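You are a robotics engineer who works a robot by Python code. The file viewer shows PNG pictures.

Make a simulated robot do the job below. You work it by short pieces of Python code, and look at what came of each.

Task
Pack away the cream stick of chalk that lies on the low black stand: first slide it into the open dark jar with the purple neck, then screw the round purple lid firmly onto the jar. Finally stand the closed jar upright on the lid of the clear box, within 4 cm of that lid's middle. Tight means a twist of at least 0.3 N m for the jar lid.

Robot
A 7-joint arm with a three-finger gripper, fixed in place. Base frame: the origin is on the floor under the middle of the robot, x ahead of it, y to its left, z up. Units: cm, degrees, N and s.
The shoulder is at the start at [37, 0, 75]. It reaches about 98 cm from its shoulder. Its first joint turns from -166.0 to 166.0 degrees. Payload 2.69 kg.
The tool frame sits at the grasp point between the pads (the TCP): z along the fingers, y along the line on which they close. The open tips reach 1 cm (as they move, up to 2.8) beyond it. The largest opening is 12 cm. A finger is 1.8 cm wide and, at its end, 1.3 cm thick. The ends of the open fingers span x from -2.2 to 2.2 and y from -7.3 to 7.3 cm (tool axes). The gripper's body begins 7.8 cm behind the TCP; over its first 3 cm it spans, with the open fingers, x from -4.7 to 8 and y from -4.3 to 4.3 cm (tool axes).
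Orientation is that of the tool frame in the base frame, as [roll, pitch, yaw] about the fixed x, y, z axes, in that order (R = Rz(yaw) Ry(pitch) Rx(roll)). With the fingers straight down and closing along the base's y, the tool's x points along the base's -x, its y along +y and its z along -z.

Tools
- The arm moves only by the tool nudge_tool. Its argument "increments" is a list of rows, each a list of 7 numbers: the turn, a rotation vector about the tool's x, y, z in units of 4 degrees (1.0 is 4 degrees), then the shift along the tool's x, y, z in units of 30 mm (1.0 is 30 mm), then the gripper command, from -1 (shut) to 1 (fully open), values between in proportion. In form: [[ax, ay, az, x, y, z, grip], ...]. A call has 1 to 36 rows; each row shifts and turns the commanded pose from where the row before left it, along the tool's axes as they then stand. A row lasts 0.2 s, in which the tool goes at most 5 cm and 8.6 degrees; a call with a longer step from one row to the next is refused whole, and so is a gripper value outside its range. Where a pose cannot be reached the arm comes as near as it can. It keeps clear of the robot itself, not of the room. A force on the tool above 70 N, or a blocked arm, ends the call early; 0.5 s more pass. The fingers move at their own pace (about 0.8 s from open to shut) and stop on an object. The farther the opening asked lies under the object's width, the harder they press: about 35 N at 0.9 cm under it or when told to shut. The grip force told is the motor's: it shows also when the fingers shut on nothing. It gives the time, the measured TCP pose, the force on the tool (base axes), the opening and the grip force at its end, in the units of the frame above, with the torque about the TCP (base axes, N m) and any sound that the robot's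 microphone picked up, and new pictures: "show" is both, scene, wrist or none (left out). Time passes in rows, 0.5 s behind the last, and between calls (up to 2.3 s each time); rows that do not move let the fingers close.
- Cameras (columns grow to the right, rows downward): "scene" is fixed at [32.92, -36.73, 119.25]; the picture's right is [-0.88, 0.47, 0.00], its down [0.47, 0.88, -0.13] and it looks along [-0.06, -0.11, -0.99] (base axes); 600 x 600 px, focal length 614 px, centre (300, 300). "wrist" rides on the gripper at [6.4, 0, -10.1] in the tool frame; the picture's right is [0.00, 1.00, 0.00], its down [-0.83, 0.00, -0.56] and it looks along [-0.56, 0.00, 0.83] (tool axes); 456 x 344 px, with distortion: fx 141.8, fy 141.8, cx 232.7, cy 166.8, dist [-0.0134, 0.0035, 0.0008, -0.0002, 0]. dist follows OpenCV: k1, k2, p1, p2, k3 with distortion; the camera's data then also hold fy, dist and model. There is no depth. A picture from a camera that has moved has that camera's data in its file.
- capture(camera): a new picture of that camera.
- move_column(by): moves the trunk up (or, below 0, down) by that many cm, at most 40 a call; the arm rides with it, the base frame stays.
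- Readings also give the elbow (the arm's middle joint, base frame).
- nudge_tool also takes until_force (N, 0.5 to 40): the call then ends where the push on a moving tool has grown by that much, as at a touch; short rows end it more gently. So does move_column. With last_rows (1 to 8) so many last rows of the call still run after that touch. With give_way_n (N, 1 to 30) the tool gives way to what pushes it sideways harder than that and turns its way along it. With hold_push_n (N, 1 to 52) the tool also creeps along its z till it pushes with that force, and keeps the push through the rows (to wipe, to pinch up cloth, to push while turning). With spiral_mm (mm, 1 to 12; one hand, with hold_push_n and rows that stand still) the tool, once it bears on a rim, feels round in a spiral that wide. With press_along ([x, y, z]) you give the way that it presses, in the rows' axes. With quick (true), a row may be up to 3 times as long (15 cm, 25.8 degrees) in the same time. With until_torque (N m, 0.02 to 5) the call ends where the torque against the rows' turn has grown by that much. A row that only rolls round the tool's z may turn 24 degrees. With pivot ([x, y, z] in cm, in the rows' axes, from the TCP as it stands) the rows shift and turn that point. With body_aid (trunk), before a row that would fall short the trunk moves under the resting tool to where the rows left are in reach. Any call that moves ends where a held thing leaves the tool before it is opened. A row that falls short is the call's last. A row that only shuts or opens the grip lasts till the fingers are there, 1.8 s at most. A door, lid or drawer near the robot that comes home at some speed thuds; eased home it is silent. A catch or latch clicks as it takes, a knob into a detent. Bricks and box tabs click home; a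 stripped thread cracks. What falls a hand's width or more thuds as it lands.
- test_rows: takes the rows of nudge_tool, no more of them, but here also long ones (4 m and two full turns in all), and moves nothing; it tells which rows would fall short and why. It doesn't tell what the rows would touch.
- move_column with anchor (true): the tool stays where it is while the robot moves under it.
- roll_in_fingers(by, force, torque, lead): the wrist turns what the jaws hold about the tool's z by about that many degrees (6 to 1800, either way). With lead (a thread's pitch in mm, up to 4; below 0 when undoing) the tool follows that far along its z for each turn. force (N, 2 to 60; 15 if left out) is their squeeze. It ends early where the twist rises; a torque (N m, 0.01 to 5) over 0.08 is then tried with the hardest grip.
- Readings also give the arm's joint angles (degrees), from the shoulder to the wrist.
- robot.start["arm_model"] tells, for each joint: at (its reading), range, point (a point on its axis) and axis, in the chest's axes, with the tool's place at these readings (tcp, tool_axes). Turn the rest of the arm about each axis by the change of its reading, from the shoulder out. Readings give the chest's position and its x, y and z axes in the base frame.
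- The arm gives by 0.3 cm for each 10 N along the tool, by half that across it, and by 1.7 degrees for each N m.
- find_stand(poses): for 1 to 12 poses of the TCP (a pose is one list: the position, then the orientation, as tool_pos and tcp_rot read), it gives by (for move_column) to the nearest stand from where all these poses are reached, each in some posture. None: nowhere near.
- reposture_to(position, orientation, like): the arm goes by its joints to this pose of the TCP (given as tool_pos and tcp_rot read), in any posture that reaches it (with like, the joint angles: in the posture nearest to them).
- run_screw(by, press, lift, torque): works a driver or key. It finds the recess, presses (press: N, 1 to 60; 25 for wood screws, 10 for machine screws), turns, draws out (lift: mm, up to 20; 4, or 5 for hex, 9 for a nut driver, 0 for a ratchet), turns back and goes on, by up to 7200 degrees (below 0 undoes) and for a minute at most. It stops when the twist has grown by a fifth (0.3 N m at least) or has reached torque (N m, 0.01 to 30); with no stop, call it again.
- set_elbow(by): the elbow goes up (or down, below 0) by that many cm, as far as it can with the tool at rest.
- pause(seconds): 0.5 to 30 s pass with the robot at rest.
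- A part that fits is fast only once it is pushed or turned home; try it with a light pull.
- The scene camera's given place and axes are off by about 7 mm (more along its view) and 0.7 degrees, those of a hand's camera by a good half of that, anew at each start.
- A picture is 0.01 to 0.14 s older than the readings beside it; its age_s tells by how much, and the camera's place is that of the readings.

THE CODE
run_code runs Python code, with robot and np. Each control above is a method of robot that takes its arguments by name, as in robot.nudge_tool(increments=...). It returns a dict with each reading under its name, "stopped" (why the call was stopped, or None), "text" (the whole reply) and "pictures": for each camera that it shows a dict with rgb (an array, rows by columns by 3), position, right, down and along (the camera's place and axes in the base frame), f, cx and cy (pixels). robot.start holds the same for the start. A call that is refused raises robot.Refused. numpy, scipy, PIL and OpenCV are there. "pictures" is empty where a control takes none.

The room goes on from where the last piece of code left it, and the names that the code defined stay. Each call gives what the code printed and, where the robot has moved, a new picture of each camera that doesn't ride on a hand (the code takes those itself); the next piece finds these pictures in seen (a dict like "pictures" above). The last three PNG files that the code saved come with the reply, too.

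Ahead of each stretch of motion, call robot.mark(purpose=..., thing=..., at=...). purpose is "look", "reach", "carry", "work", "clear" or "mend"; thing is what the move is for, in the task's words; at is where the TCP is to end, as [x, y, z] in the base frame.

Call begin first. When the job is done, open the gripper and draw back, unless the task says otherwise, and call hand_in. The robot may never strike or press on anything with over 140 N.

Request:
begin()

```text
The code runs in /workdir/runs/start0.
time_s: 0.0
tool_pos: [6.66, -50.97, 49.55]
tcp_rot: [179.9, 0.0, -180.0]
wrist_force: [0.3, 0.0, 0.2]
wrist_torque: [0.0, 0.03, -0.02]
opening: 12.0
gripper_force: 0.0
joint angles: [119.8, 51.5, -1.6, 86.4, 1.9, 42.2, -122.2]
elbow: [20.24, -28.89, 96.42]
trunk travel left (down, up): [-4.7, 53.9]
chest position: [37.07, -0.11, 74.82]
chest axes: [[1.0, -0.0004, -0.0007], [0.0004, 1.0, 0.0009], [0.0007, -0.0009, 1.0]]
at 0 s; pictures: scene
```

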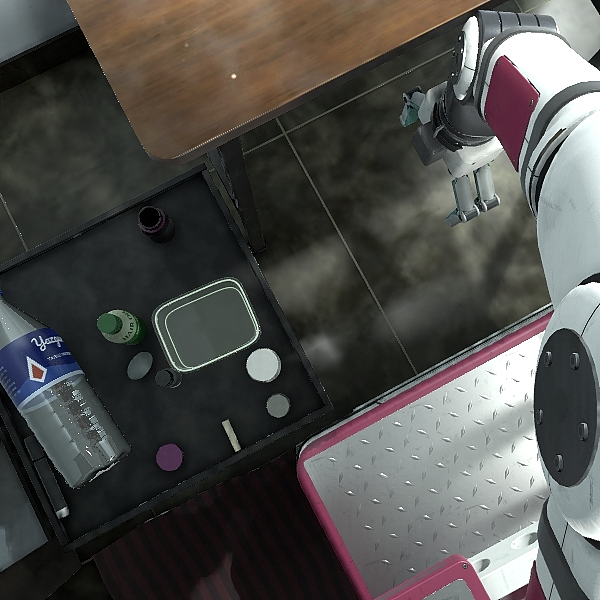

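```python
import cv2, json
from PIL import Image
s=robot.start
for k,v in s.items():
    if k!='pictures': print(k, v)
for k,v in s['pictures'].items():
    print(k,{a:b for a,b in v.items() if a!='rgb'})
sc=s['pictures']['scene']
im=Image.fromarray(sc['rgb'])
im.crop((80,170,340,500)).resize((1040,1320),Image.LANCZOS).save('a.png')
w=robot.capture(camera='wrist')
print({a:b for a,b in w['pictures']['wrist'].items() if a!='rgb'})
Image.fromarray(w['pictures']['wrist']['rgb']).resize((1368,1032),Image.LANCZOS).save('b.png')
```

```text
stopped None
text time_s: 0.0
tool_pos: [6.66, -50.97, 49.55]
tcp_rot: [179.9, 0.0, -180.0]
wrist_force: [0.3, 0.0, 0.2]
wrist_torque: [0.0, 0.03, -0.02]
opening: 12.0
gripper_force: 0.0
joint angles: [119.8, 51.5, -1.6, 86.4, 1.9, 42.2, -122.2]
elbow: [20.24, -28.89, 96.42]
trunk travel left (down, up): [-4.7, 53.9]
chest position: [37.07, -0.11, 74.82]
chest axes: [[1.0, -0.0004, -0.0007], [0.0004, 1.0, 0.0009], [0.0007, -0.0009, 1.0]]
time_s 0.0
tool_pos [6.66, -50.97, 49.55]
tcp_rot [179.9, 0.0, -180.0]
wrist_force [0.3, 0.0, 0.2]
wrist_torque [0.0, 0.03, -0.02]
opening 12.0
gripper_force 0.0
joint angles [119.8, 51.5, -1.6, 86.4, 1.9, 42.2, -122.2]
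elbow [20.24, -28.89, 96.42]
trunk travel left (down, up) [-4.7, 53.9]
chest position [37.07, -0.11, 74.82]
chest axes [[1.0, -0.0004, -0.0007], [0.0004, 1.0, 0.0009], [0.0007, -0.0009, 1.0]]
arm_model {'at': [119.78, 51.48, -1.65, 86.39, 1.91, 42.16, -122.2], 'range': [[-164.0, 164.0], [-84.0, 118.0], [-147.0, 147.0], [2.0, 147.0], [-164.0, 164.0], [-115.0, 115.0], [-172.0, 172.0]], 'point': [[-0.04, 0.05, -15.63], [-0.05, 0.07, 0.15], [-4.63, -7.92, 7.48], [-16.59, -28.57, 21.58], [-21.99, -37.38, 15.92], [-30.44, -50.82, -1.61], [-30.44, -50.83, -8.61]], 'axis': [[0.0007, -0.0009, -1.0], [0.8679, -0.4967, 0.001], [-0.389, -0.6785, 0.6232], [0.8587, -0.512, -0.0214], [-0.3574, -0.5684, -0.741], [0.846, -0.5332, 0.001], [0.0007, -0.0008, -1.0]], 'slides': [False, False, False, False, False, False, False], 'tcp': [-30.43, -50.84, -25.15], 'tool_axes': [[-1.0, 0.0004, -0.0007], [0.0004, 1.0, -0.0008], [0.0007, -0.0008, -1.0]]}
scene {'position': array([ 32.92, -36.73, 119.25]), 'right': array([-0.8821,  0.471 ,  0.    ]), 'down': array([ 0.4673,  0.8752, -0.1254]), 'along': array([-0.0591, -0.1106, -0.9921]), 'f': 614.1, 'cx': 300.0, 'cy': 300.0, 'age_s': 0.083}
wrist {'position': array([  0.23, -50.9 ,  59.62]), 'right': array([-0.003,  1.   , -0.   ]), 'down': array([0.8319, 0.0025, 0.5548]), 'along': array([ 0.5548,  0.0017, -0.8319]), 'f': 141.8, 'cx': 232.7, 'cy': 166.8, 'fy': 141.8, 'dist': array([-0.0134,  0.0035,  0.0008, -0.0002,  0.    ]), 'model': 'radial', 'age_s': 0.025}
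{'position': array([  0.23, -50.9 ,  59.62]), 'right': array([-0.003,  1.   , -0.   ]), 'down': array([0.8319, 0.0025, 0.5548]), 'along': array([ 0.5548,  0.0017, -0.8319]), 'f': 141.8, 'cx': 232.7, 'cy': 166.8, 'fy': 141.8, 'dist': array([-0.0134,  0.0035,  0.0008, -0.0002,  0.    ]), 'model': 'radial', 'age_s': 0.025}
at 0 s; pictures: a.png, b.png
```

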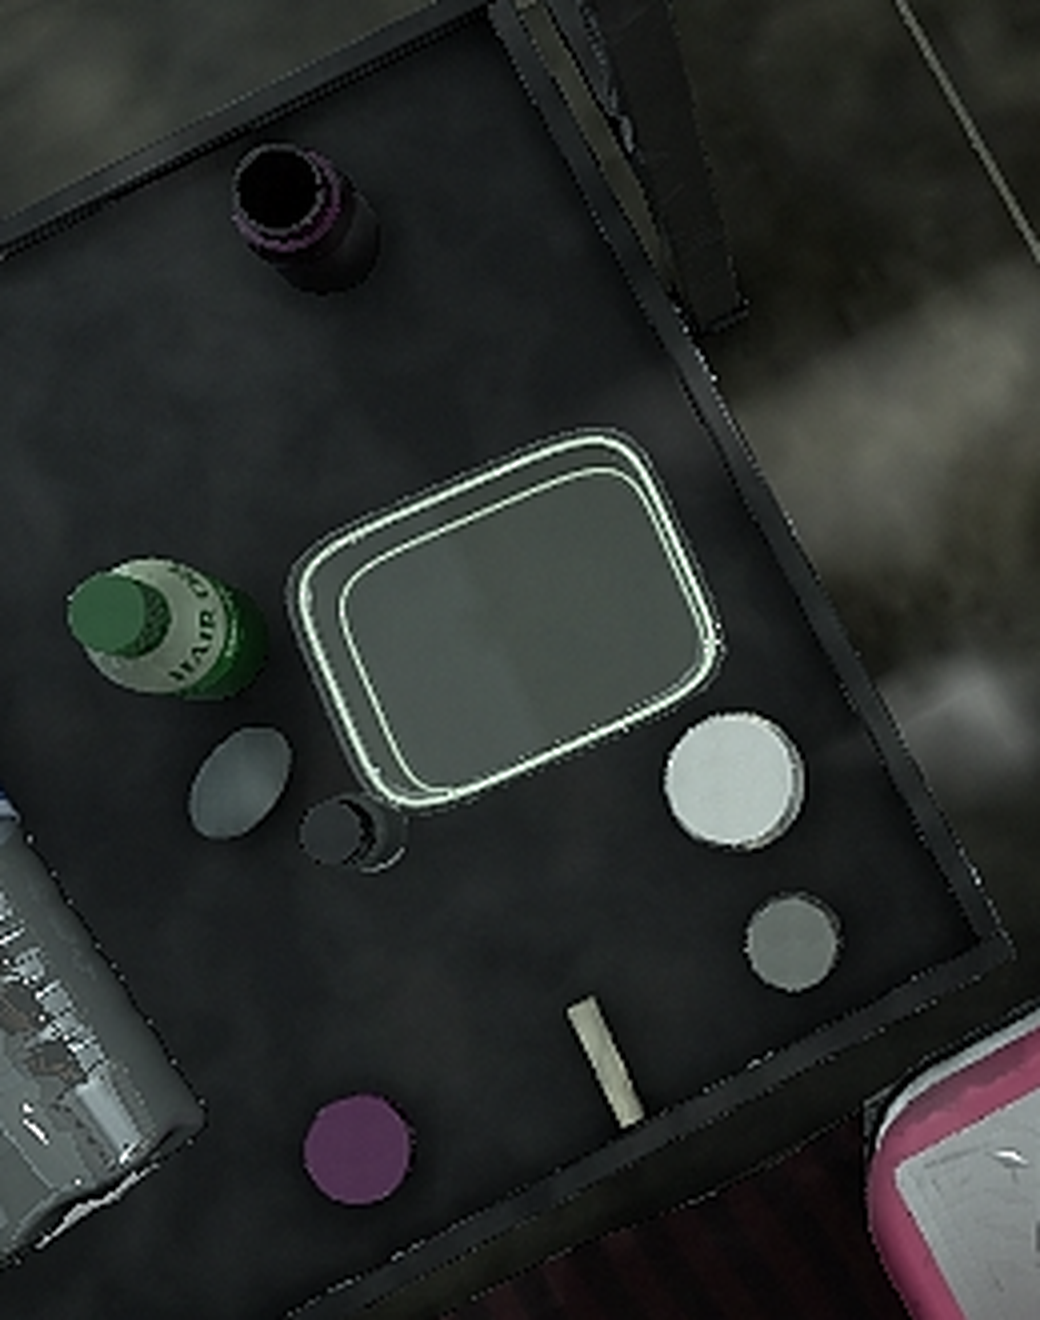

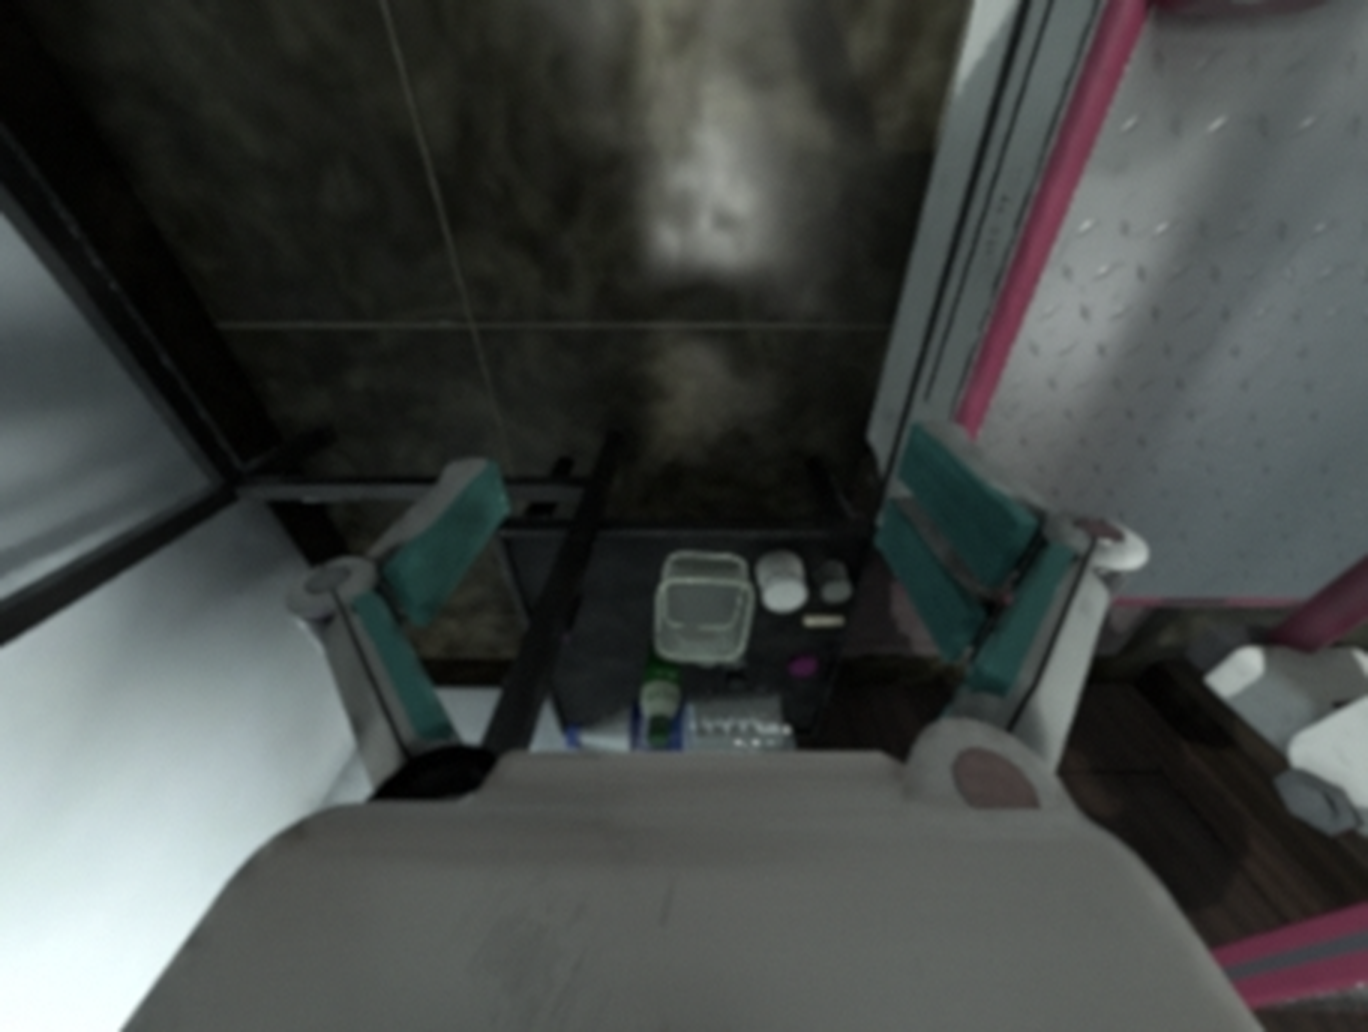

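```python
from scipy.spatial.transform import Rotation as Rot
np.set_printoptions(precision=2,suppress=True)
def ray(p,u,v):
    if 'dist' in p:
        K=np.array([[p['f'],0,p['cx']],[0,p.get('fy',p['f']),p['cy']],[0,0,1.]])
        x,y=cv2.undistortPoints(np.array([[[u,v]]],float),K,np.array(p['dist'],float))[0,0]
    else:
        x=(u-p['cx'])/p['f'];y=(v-p['cy'])/p['f']
    d=np.array(p['along'])+x*np.array(p['right'])+y*np.array(p['down'])
    return np.array(p['position'],float),d/np.linalg.norm(d)
def onz(p,u,v,z):
    o,d=ray(p,u,v);return o+d*(z-o[2])/d[2]
def proj(p,X):
    X=np.atleast_2d(np.array(X,float))-np.array(p['position'])
    c=np.stack([X@np.array(p['right']),X@np.array(p['down']),X@np.array(p['along'])],1)
    x=c[:,0]/c[:,2];y=c[:,1]/c[:,2]
    if 'dist' in p:
        k1,k2,p1,p2,k3=p['dist'];r2=x*x+y*y;k=1+k1*r2+k2*r2**2+k3*r2**3
        x,y=x*k+2*p1*x*y+p2*(r2+2*x*x),y*k+p1*(r2+2*y*y)+2*p2*x*y
    return np.stack([p['cx']+p['f']*x,p['cy']+p.get('fy',p['f'])*y],1)
def tri(*rs):
    A=np.zeros((3,3));b=np.zeros(3)
    for o,d in rs:
        M=np.eye(3)-np.outer(d,d);A+=M;b+=M@o
    X=np.linalg.solve(A,b)
    return X,[float(np.linalg.norm(np.cross(X-o,d))) for o,d in rs]
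def crop(p,box,k,name,gam=1.0,pts=None):
    a=p['rgb'].astype(float)/255
    a=(a**gam*255).astype(np.uint8)
    im=Image.fromarray(a).crop(box).resize(((box[2]-box[0])*k,(box[3]-box[1])*k),Image.BICUBIC)
    a=np.array(im)
    if pts is not None:
        for u,v in pts:
            cv2.circle(a,(int((u+.5-box[0])*k),int((v+.5-box[1])*k)),1,(255,0,0),-1)
    Image.fromarray(a).save(name)
w0=w['pictures']['wrist']
# average for less grain
def cap(cam,n=6):
    ps=[robot.capture(camera=cam)['pictures'][cam] for _ in range(n)]
    p=dict(ps[-1]);p['rgb']=np.mean([q['rgb'].astype(float) for q in ps],0).round().astype(np.uint8);return p
sc0=cap('scene');w0=cap('wrist')
for n,a,b in [('lid',(169.3,457),(267.3,221.3)),('chalkA',(225,420.5),(267.5,206.8)),('chalkB',(237.5,450.5),(280.8,206.8)),('white',(262.5,365),(261.3,198.3)),('green',(106.5,323),(219.3,245))]:
    print(n,tri(ray(sc0,*a),ray(w0,*b)))
crop(sc0,(110,130,290,290),6,'a.png',0.5)
crop(sc0,(130,380,340,520),6,'b.png',0.55)
crop(w0,(150,130,320,260),7,'c.png',0.6)
```

```text
lid (array([ 56.96, -35.18,  19.59]), [0.3102123362584143, 0.31021233625841177])
chalkA (array([ 46.62, -36.34,  19.93]), [0.035186991683351834, 0.03518699168336078])
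chalkB (array([ 46.91, -30.99,  19.78]), [0.3241958049741927, 0.32419580497419376])
white (array([ 37.03, -40.95,  24.42]), [0.20231312524469727, 0.20231312524470085])
green (array([ 53.54, -56.1 ,  32.13]), [0.39548984317105024, 0.3954898431710491])
at 0 s; pictures: a.png, b.png, c.png
```

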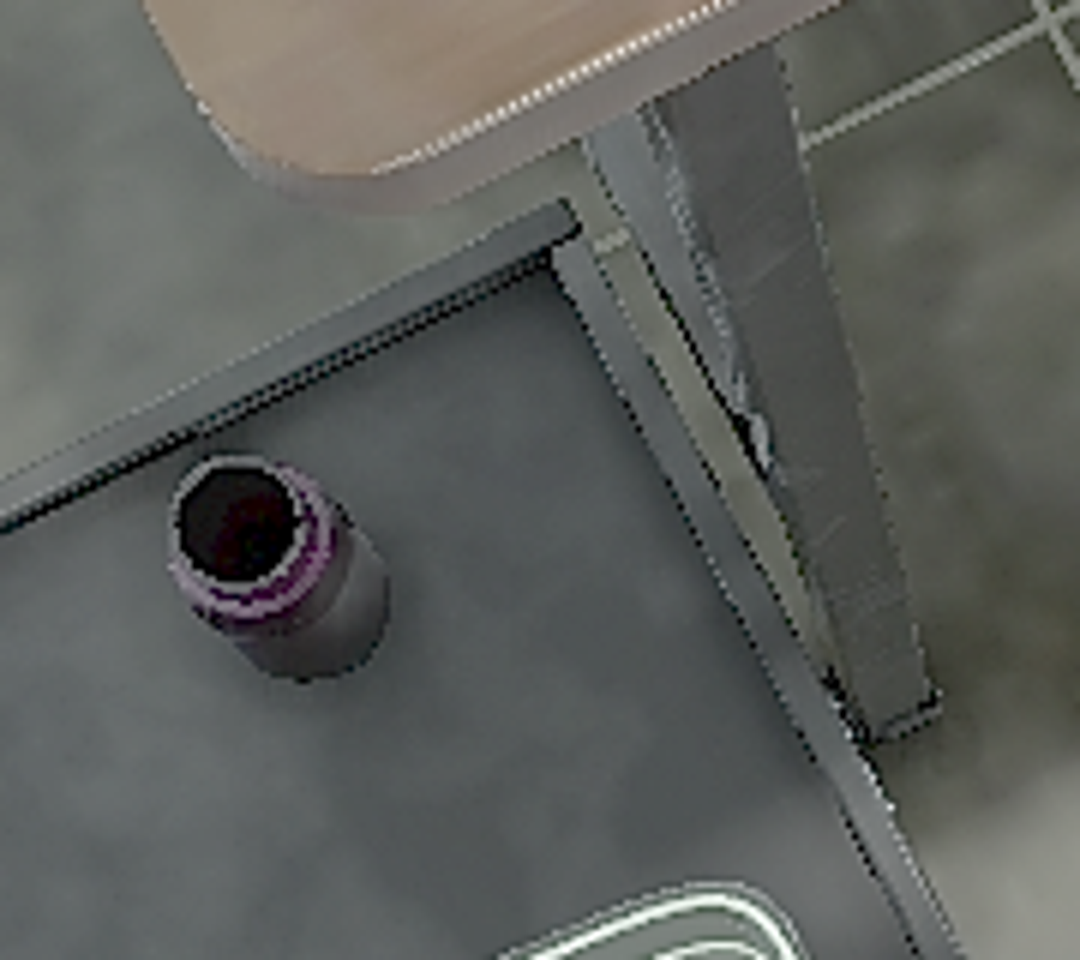

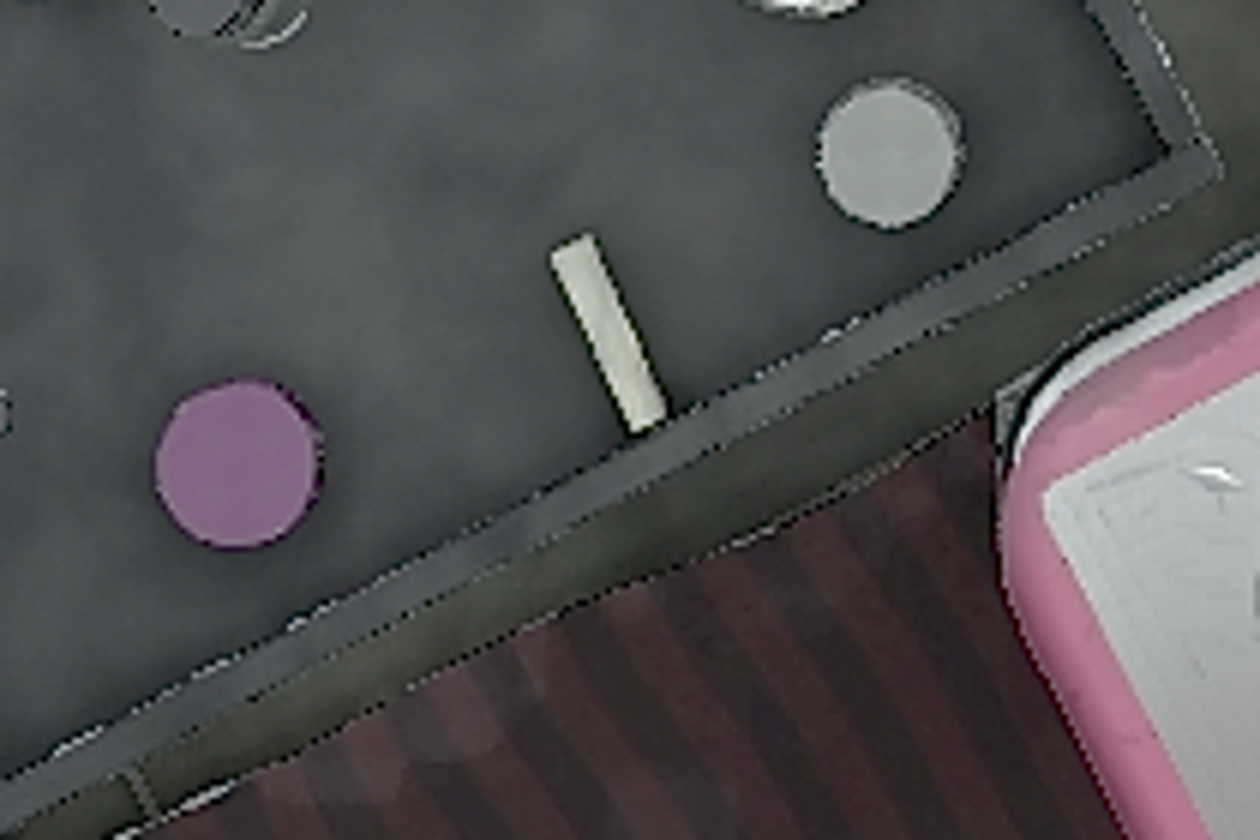

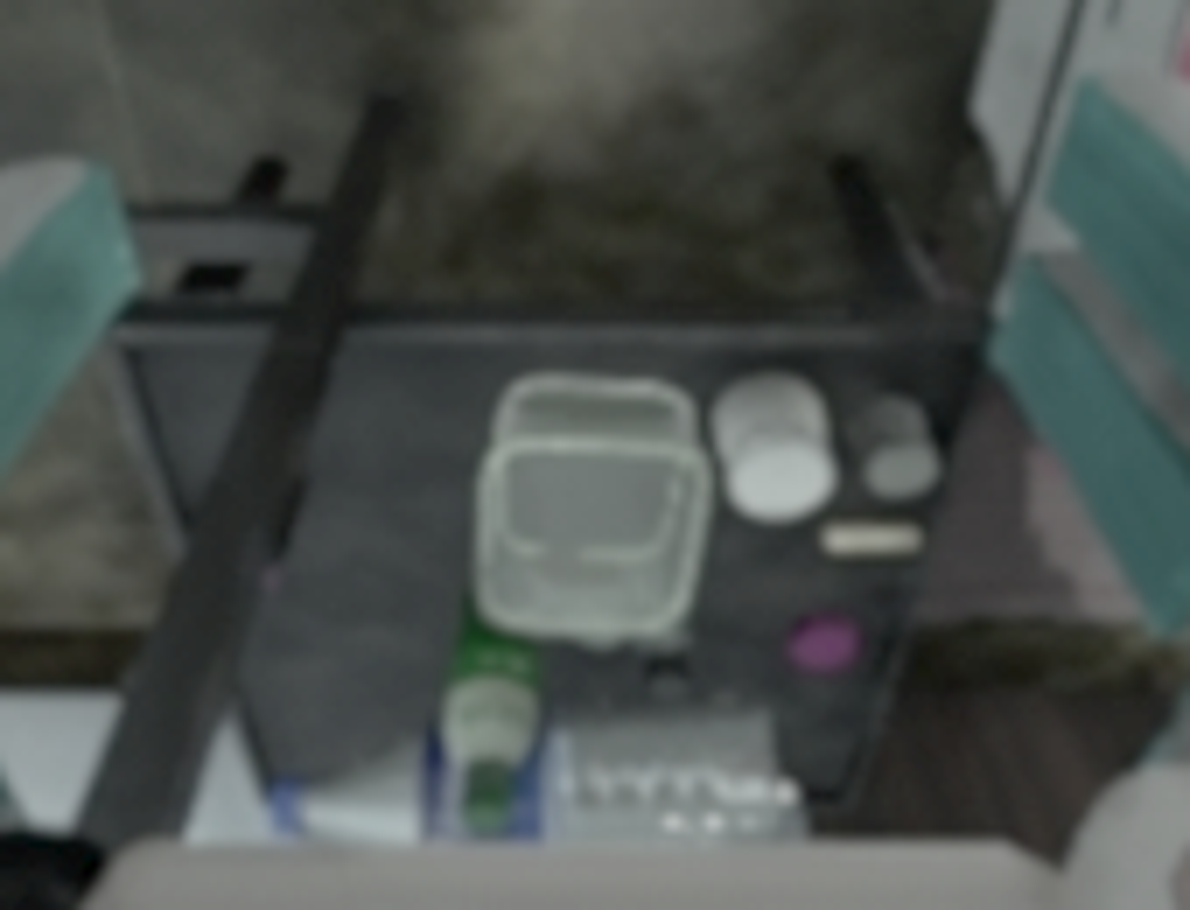

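```python
print('leg foot',tri(ray(sc0,260,249),ray(w0,205,145)), onz(sc0,260,249,0))
print('stand corner',tri(ray(sc0,204,166),ray(w0,166.5,176)))
print('stand corner2',tri(ray(sc0,331,406),ray(w0,290,177)))
for z in (19,20,21,22): print(z,onz(sc0,204,166,z),onz(sc0,331,406,z),onz(sc0,65,552,z))
print('jar base',onz(sc0,161.3,229.3,19))
for z in (24,25,26,27,28): print('jar top',onz(sc0,149.4,216.8,z))
for z in (45,55,60,65,70,75): print('table',onz(sc0,175,158,z),onz(sc0,145,150,z),onz(sc0,480,5,z),onz(sc0,70,0,z))
print('box',tri(ray(sc0,206,325),ray(w0,234.5,206.5)))
crop(w0,(0,0,456,344),3,'c.png',0.5)
crop(sc0,(0,0,600,600),2,'a.png',0.55)
```

```text
leg foot (array([ 28.  , -63.14,  -0.09]), [0.3915897973242996, 0.3915897973243215]) [ 28.01 -62.72   0.  ]
stand corner (array([ 30.67, -74.76,  19.95]), [0.5632770532241114, 0.5632770532241107])
stand corner2 (array([ 30.73, -30.54,  20.19]), [0.10584042173699208, 0.10584042173699904])
19 [ 30.51 -75.72  19.  ] [ 30.65 -30.38  19.  ] [ 78.09 -30.17  19.  ]
20 [ 30.54 -75.33  20.  ] [ 30.67 -30.44  20.  ] [ 77.64 -30.23  20.  ]
21 [ 30.56 -74.94  21.  ] [ 30.69 -30.5   21.  ] [ 77.19 -30.3   21.  ]
22 [ 30.58 -74.55  22.  ] [ 30.72 -30.57  22.  ] [ 76.74 -30.36  22.  ]
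jar base [ 41.77 -69.31  19.  ]
jar top [ 42.09 -70.4   24.  ]
jar top [ 42.   -70.05  25.  ]
jar top [ 41.9  -69.69  26.  ]
jar top [ 41.8  -69.34  27.  ]
jar top [ 41.71 -68.98  28.  ]
table [ 33.88 -68.25  45.  ] [ 36.74 -70.96  45.  ] [-10.28 -68.04  45.  ] [ 36.35 -93.73  45.  ]
table [ 33.75 -64.    55.  ] [ 36.22 -66.35  55.  ] [ -4.46 -63.82  55.  ] [ 35.89 -86.05  55.  ]
table [ 33.68 -61.88  60.  ] [ 35.96 -64.05  60.  ] [ -1.55 -61.72  60.  ] [ 35.66 -82.21  60.  ]
table [ 33.62 -59.76  65.  ] [ 35.71 -61.74  65.  ] [  1.36 -59.61  65.  ] [ 35.43 -78.37  65.  ]
table [ 33.55 -57.64  70.  ] [ 35.45 -59.44  70.  ] [  4.27 -57.5   70.  ] [ 35.19 -74.54  70.  ]
table [ 33.49 -55.51  75.  ] [ 35.19 -57.13  75.  ] [  7.18 -55.39  75.  ] [ 34.96 -70.7   75.  ]
box (array([ 41.94, -50.44,  23.9 ]), [0.350108222664598, 0.3501082226646301])
at 0 s; pictures: c.png, a.png
```

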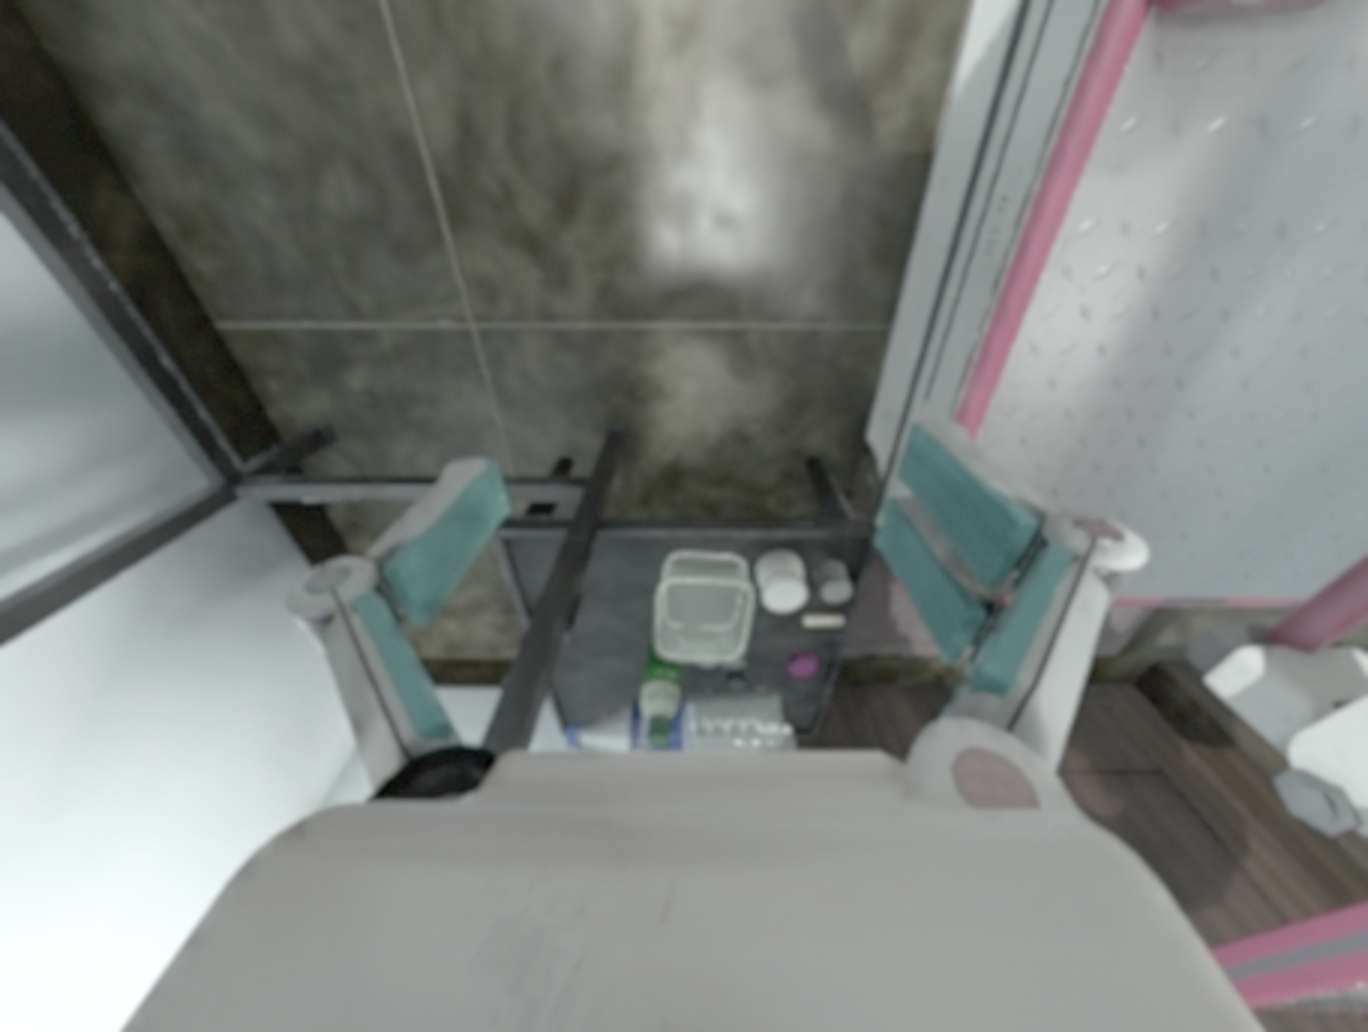

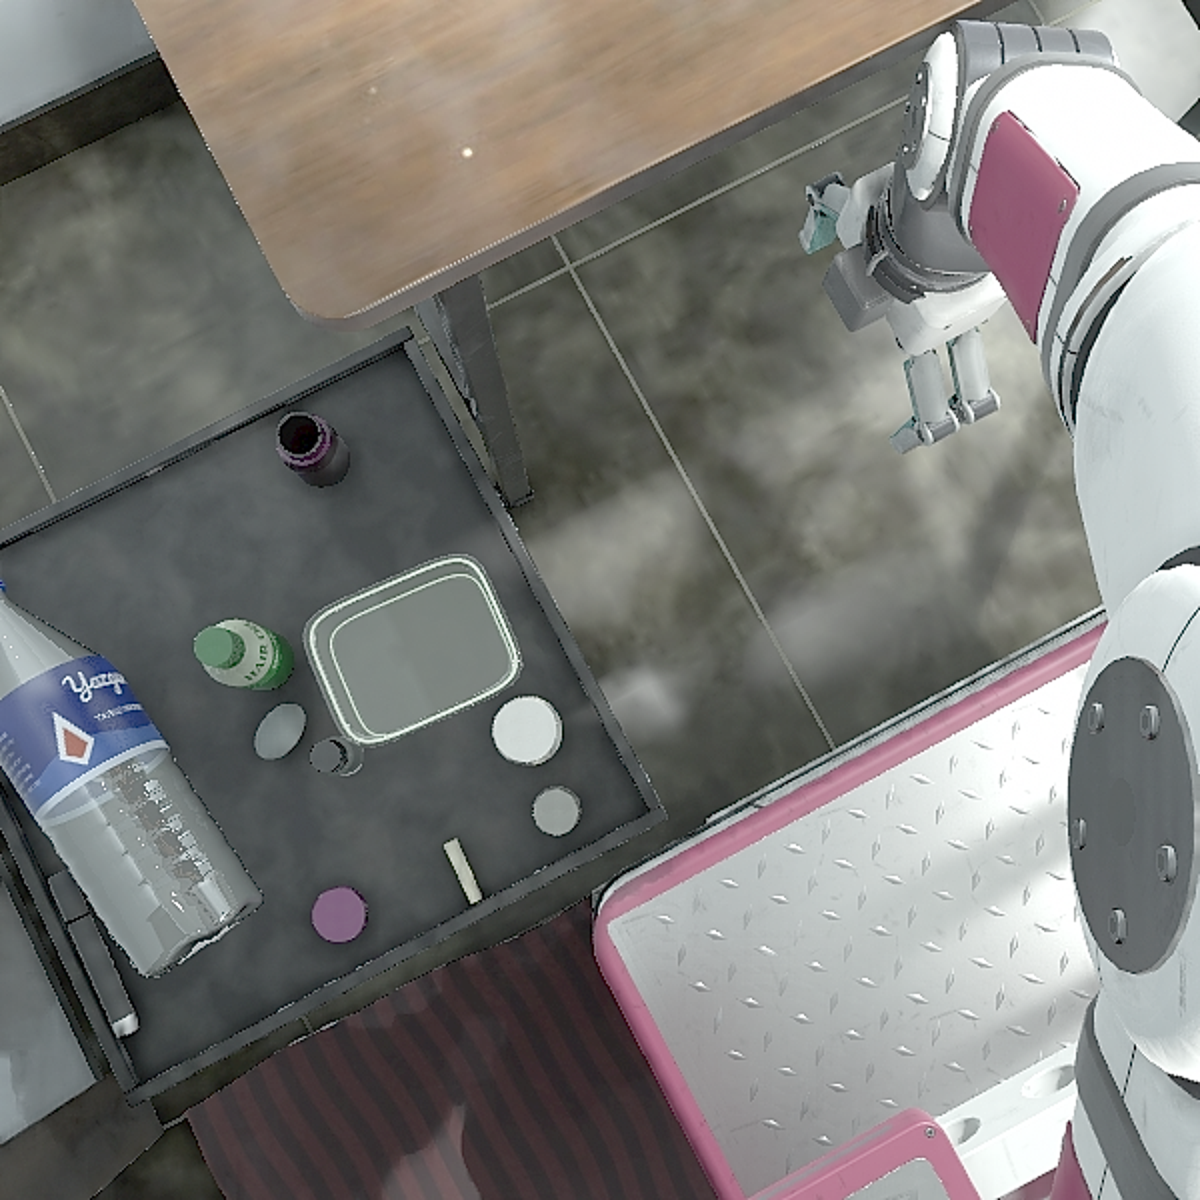

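```python
am=robot.start['arm_model']
def Rof(r): return Rot.from_euler('xyz',r,degrees=True).as_matrix()
def eul(R): return Rot.from_matrix(R).as_euler('xyz',degrees=True)
state=dict(robot.start)
def pose(): return np.array(state['tool_pos'],float),Rof(state['tcp_rot'])
def fk(q,chest=None):
    chest=np.array(state['chest position']) if chest is None else np.array(chest)
    T=np.eye(4);pts=[]
    for i in range(7):
        a=np.array(am['axis'][i]);a/=np.linalg.norm(a);p=np.array(am['point'][i])
        pts.append(T[:3,:3]@p+T[:3,3]+chest)
        R=Rot.from_rotvec(a*np.radians(q[i]-am['at'][i])).as_matrix()
        M=np.eye(4);M[:3,:3]=R;M[:3,3]=p-R@p;T=T@M
    return T[:3,:3]@np.array(am['tcp'])+T[:3,3]+chest,T[:3,:3]@np.array(am['tool_axes']).T,np.array(pts)
def g_of(w): return float(np.clip(w/6-1,-1,1))
def rows_from(poses,start=None):
    p,R=pose() if start is None else start
    out=[]
    for P,Q,g in poses:
        w=Rot.from_matrix(R.T@Q).as_rotvec(degrees=True)/4;d=R.T@(np.array(P)-p)/3
        out.append([*map(float,w),*map(float,d),float(g)]);p,R=np.array(P,float),Q
    return out
def Rz(a): return Rot.from_euler('z',a,degrees=True).as_matrix()
def Rx(a): return Rot.from_euler('x',a,degrees=True).as_matrix()
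def Ry(a): return Rot.from_euler('y',a,degrees=True).as_matrix()
R0=np.diag([-1.,1,-1])
def down(yaw): return Rz(yaw)@R0   # yaw 0: tool x = -x ; yaw 90: tool x=-y
# finger geometry from wrist picture
p,R=pose()
def toolray(pic,u,v,pR=None):
    p,R=pose() if pR is None else pR
    o,d=ray(pic,u,v);return R.T@(o-p),R.T@d
for n,(u,v),x in [('Ltip',(492,462),.9),('Lpadbase',(385,560),.9),('Lknuckle',(328,580),1.1),('Rtip',(915,422),2.2),('Rpadbase',(1037,517),2.2),('Rknuckle',(1100,533),2.4),('Rpivot',(995,785),2.8)]:
    o,d=toolray(w0,u/3-.33,v/3-.33);print(n,o+d*(x-o[0])/d[0])
for yawrel in (0,-10,10,-20,20):
    Rr=Rz(yawrel)@Rx(-70)@down(90)
    ps=[([46.7,-35,32],down(87),0),([46.7,-35,22],Rx(5)@down(87),0),([46,-40,38],Rx(-10)@down(87),-1),([41.8,-67,36],Rr,-1),([41.8,-67,31],Rr,-1)]
    print(yawrel,robot.test_rows(increments=rows_from(ps))['text'])
```

```text
Ltip [ 0.9  -5.55  0.12]
Lpadbase [ 0.9  -6.02 -3.86]
Lknuckle [ 1.1  -6.49 -4.62]
Rtip [ 2.2   5.51 -0.09]
Rpadbase [ 2.2   5.9  -4.17]
Rknuckle [ 2.4   6.34 -4.87]
Rpivot [ 2.8   2.39 -8.57]
0 every row is in reach
-10 every row is in reach
10 every row is in reach
-20 every row is in reach
20 every row is in reach
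at 0 s; pictures: scene
```

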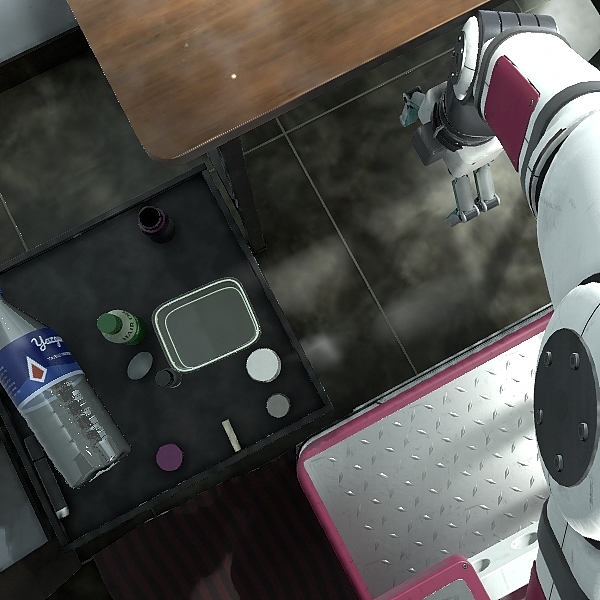

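```python
Rr=Rx(-70)@down(90)
ps=[([46.7,-35,32],down(87),0),([46.7,-35,22],Rx(5)@down(87),0),([46,-40,38],Rx(-10)@down(87),-1),([41.8,-67,36],Rr,-1),([41.8,-68,30],Rr,-1)]
r=robot.test_rows(increments=rows_from(ps));print(r)
ps=[([57,-35,32],down(70),0),([57,-35,21],down(70),0),([52,-40,40],down(70),0),([41.8,-69.3,35],down(70),0),([41.8,-69.3,28],down(70),0),([41.8,-69.3,28],down(-40),0),([41.8,-69.3,28],down(-150),0),([41.8,-69.3,27.5],down(-250),0)]
print(robot.test_rows(increments=rows_from(ps))['text'])
print(robot.find_stand(poses=[[41.8,-69.3,27,180,0,-110],[41.8,-69.3,26,180,0,0]])['text'])
from scipy.optimize import least_squares
rng=np.array(am['range'])
def ik(P,Q,q0,chest=None,w=0.003):
    def f(q):
        p,R,_=fk(q,chest);return np.r_[p-P,Rot.from_matrix(R.T@Q).as_rotvec(degrees=True)*.5,w*(q-q0)]
    r=least_squares(f,np.clip(q0,rng[:,0]+.1,rng[:,1]-.1),bounds=(rng[:,0],rng[:,1]));return r.x,np.abs(r.fun[:6]).max()
q=np.array(am['at'])
for P,Q,g in [([46.7,-35,32],down(87),0),([46.7,-35,22],Rx(5)@down(87),0),([46,-40,38],Rx(-10)@down(87),-1),([44,-54,38],Rx(-40)@down(88),-1),([41.8,-67,36],Rr,-1),([41.8,-68,30],Rr,-1),([41.8,-69.3,28],down(70),0)]:
    q,e=ik(np.array(P),Q,q);print(q,round(e,2),fk(q)[2][[3,5]].ravel())
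```

```text
{'stopped': None, 'text': 'every row is in reach', 'every row is in reach': '', 'pictures': {}}
every row is in reach
by: None
[  72.67   61.22   -1.95  125.08  -15.15   -6.44 -145.55] 0.0 [ 47.67 -34.65  90.52  46.7  -35.    55.54]
[  75.75   76.48    0.41  111.18  -16.32   -2.87 -146.37] 0.0 [ 46.65 -37.86  80.44  46.7  -37.04  45.45]
[  69.87   52.51   -6.69  128.19  -13.76  -10.36 -146.76] 0.0 [ 48.09 -31.58  95.84  46.   -35.91  61.18]
[  64.1    62.8   -17.32  120.16   -1.2   -39.55 -153.78] 0.0 [ 51.95 -33.42  89.67  44.   -38.86  56.03]
[  66.48   82.36  -20.37   97.52   12.49  -63.52 -159.19] 0.0 [ 51.49 -36.66  76.65  41.8  -44.88  44.04]
[  68.02   90.97  -19.37   87.02   14.65  -61.89 -160.61] 0.0 [ 50.49 -36.83  70.71  41.8  -45.88  38.04]
[  82.61   93.96  -12.59   32.18   15.38   54.79 -160.76] 0.01 [ 41.19 -38.7   68.55  41.8  -69.28  51.54]
at 0 s; pictures: scene
```

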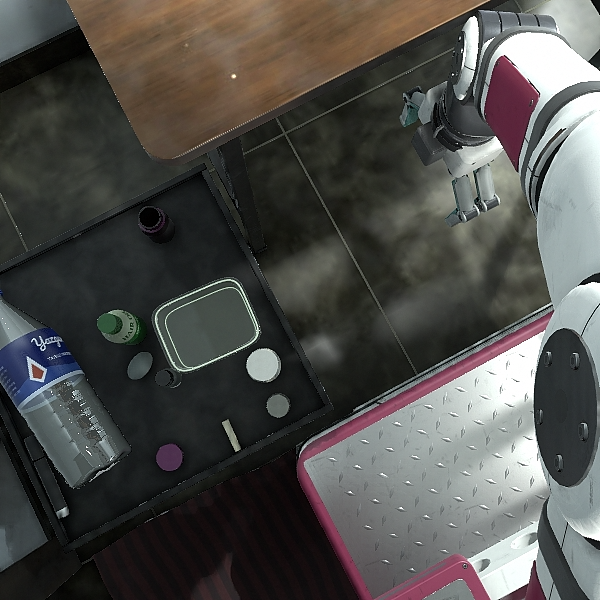

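```python
for z in (32,30,29,28,27,26,24):
    print(z,robot.find_stand(poses=[[41.8,-69.3,z,180,0,-110]])['text'],robot.find_stand(poses=[[41.8,-69.3,z,180,0,180]])['text'])
for z in (27,25,23):
  for y in (-69.3,-70.5):
    ps=[([57,-35,32],down(70),0),([52,-40,40],down(70),0),([41.8,y,35],down(70),0),([41.8,y,z],down(70),0)]
    print(z,y,robot.test_rows(increments=rows_from(ps))['text'])
```

```text
32 by: None by: None
30 by: None by: None
29 by: None by: None
28 by: None by: None
27 by: None by: None
26 by: None by: None
24 by: None by: None
27 -69.3 every row is in reach
27 -70.5 every row is in reach
25 -69.3 every row is in reach
25 -70.5 would fall short: row 4 (row 4: the arm is stretched; short by 2.5 cm and 0.0 degrees; no clear posture reaches the last pose from here; it does with the tool turned by [-27.0, -13.0, 0.0] degrees about the base axes; with body_aid the robot looks for a place from which the rows are in reach)
23 -69.3 would fall short: row 4 (row 4: the arm is stretched; short by 0.9 cm and 0.0 degrees; no clear posture reaches the last pose from here; it does with the tool turned by [-27.0, -13.0, 0.0] degrees about the base axes; with body_aid the robot looks for a place from which the rows are in reach)
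23 -70.5 would fall short: row 4 (row 4: the arm is stretched; short by 4.7 cm and 0.0 degrees; no clear posture reaches the last pose from here; it does with the tool turned by [-27.0, -13.0, 0.0] degrees about the base axes; with body_aid the robot looks for a place from which the rows are in reach)
at 0 s; pictures: scene
```

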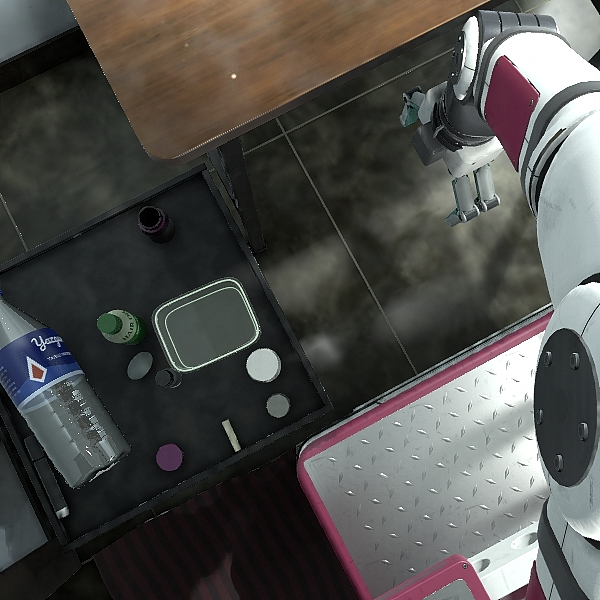

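```python
from scipy.interpolate import PchipInterpolator
from scipy.spatial.transform import RotationSpline, Slerp
grip=1.0
def upd(r,show=True):
    for k,v in r.items():
        if k!='pictures': state[k]=v
    if show: print(r['text'])
    return r
def plan(wps,vmax=4.0,wmax=7.0,nmin=3,start=None):
    p,R=pose() if start is None else start
    P=[p]+[np.array(w[0],float) for w in wps];Rs=[R]+[w[1] for w in wps];G=[grip]+[w[2] for w in wps]
    t=[0]
    for i in range(1,len(P)):
        t.append(t[-1]+max(np.linalg.norm(P[i]-P[i-1])/vmax,np.degrees(Rot.from_matrix(Rs[i-1].T@Rs[i]).magnitude())/wmax,1e-3))
    t=np.array(t);fp=PchipInterpolator(t,np.array(P));fr=Slerp(t,Rot.from_matrix(np.array(Rs)))
    n=max(nmin,int(np.ceil(t[-1]*1.2)))
    while True:
        u=np.linspace(0,1,n+1);um=(u[1:]+u[:-1])/2
        v=np.minimum(1,np.minimum(um,1-um)/.22+.1);s=np.cumsum(v)/v.sum()*t[-1];s[-1]=t[-1];s=np.minimum(s,t[-1])
        ps=[(fp(x),fr(x).as_matrix(),np.interp(x,t,G)) for x in s]
        rows=rows_from(ps,(p,R));a=np.array(rows)
        if np.linalg.norm(a[:,:3],axis=1).max()*4<=min(8.4,wmax*1.15) and np.linalg.norm(a[:,3:6],axis=1).max()*3<=min(4.9,vmax*1.15): return rows
        n+=1
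def go(wps,vmax=4.0,wmax=7.0,nmin=3,tail=0,**kw):
    global grip
    rows=plan(wps,vmax,wmax,nmin)
    rows+= [[0,0,0,0,0,0,rows[-1][6]]]*tail
    assert len(rows)<=36,len(rows)
    t=robot.test_rows(increments=rows)['text']
    if 'every row' not in t: print('TEST',t);return None
    grip=rows[-1][6]
    return upd(robot.nudge_tool(increments=rows,**kw))
A=onz(sc0,225,420.5,19.6);B=onz(sc0,237.5,450.5,19.6);print(A,B,np.degrees(np.arctan2(*(B-A)[[1,0]])))
robot.mark(purpose='reach',thing='cream stick of chalk',at=[46.7,-35.2,29.5])
r=go([([36,-38.5,37],down(68),g_of(6)),([46.7,-35.2,29.5],down(85),g_of(4.5))])
w1=cap('wrist');pw1=pose();sc1=cap('scene')
crop(w1,(0,0,456,344),3,'a.png',0.6)
```

```text
[ 46.67 -36.38  19.6 ] [ 47.07 -31.28  19.6 ] 85.59780082060742
time_s: 4.5
tool_pos: [46.46, -35.03, 29.54]
tcp_rot: [-179.9, -0.2, -95.2]
wrist_force: [-1.0, -1.0, 0.2]
wrist_torque: [0.02, 0.05, 0.02]
opening: 4.55
gripper_force: 0.1
joint angles: [72.3, 64.7, -2.7, 123.1, -17.1, -8.4, -141.4]
elbow: [47.49, -35.34, 87.9]
joints allow a turn about the tool's z of: [360.0, -130.0]
trunk travel left (down, up): [-4.7, 53.9]
chest position: [37.1, -0.09, 74.77]
chest axes: [[1.0, 0.0, -0.0011], [0.0, 1.0, 0.0008], [0.0011, -0.0008, 1.0]]
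at 4 s; pictures: scene, a.png
```

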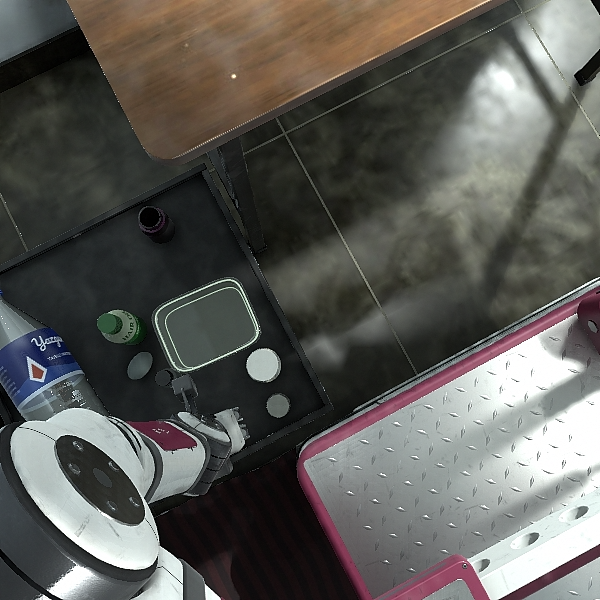

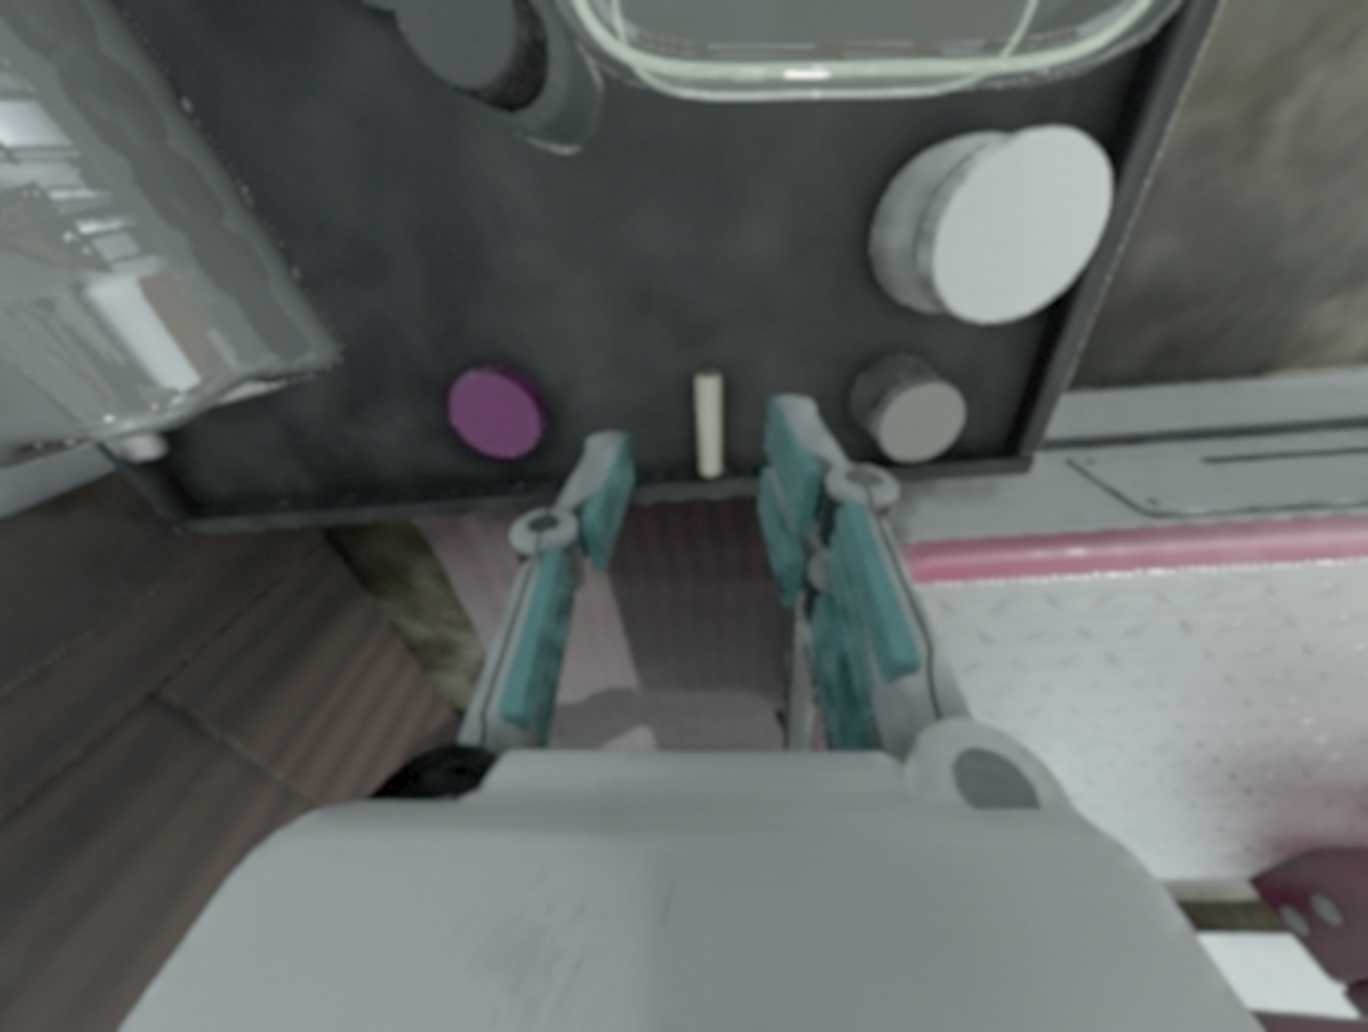

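```python
crop(w1,(140,110,290,210),9,'a.png',0.7)
crop(w1,(270,20,400,170),8,'b.png',0.7)
crop(w0,(110,125,390,235),5,'c.png',0.7)
```

```text
at 4 s; pictures: a.png, b.png, c.png
```

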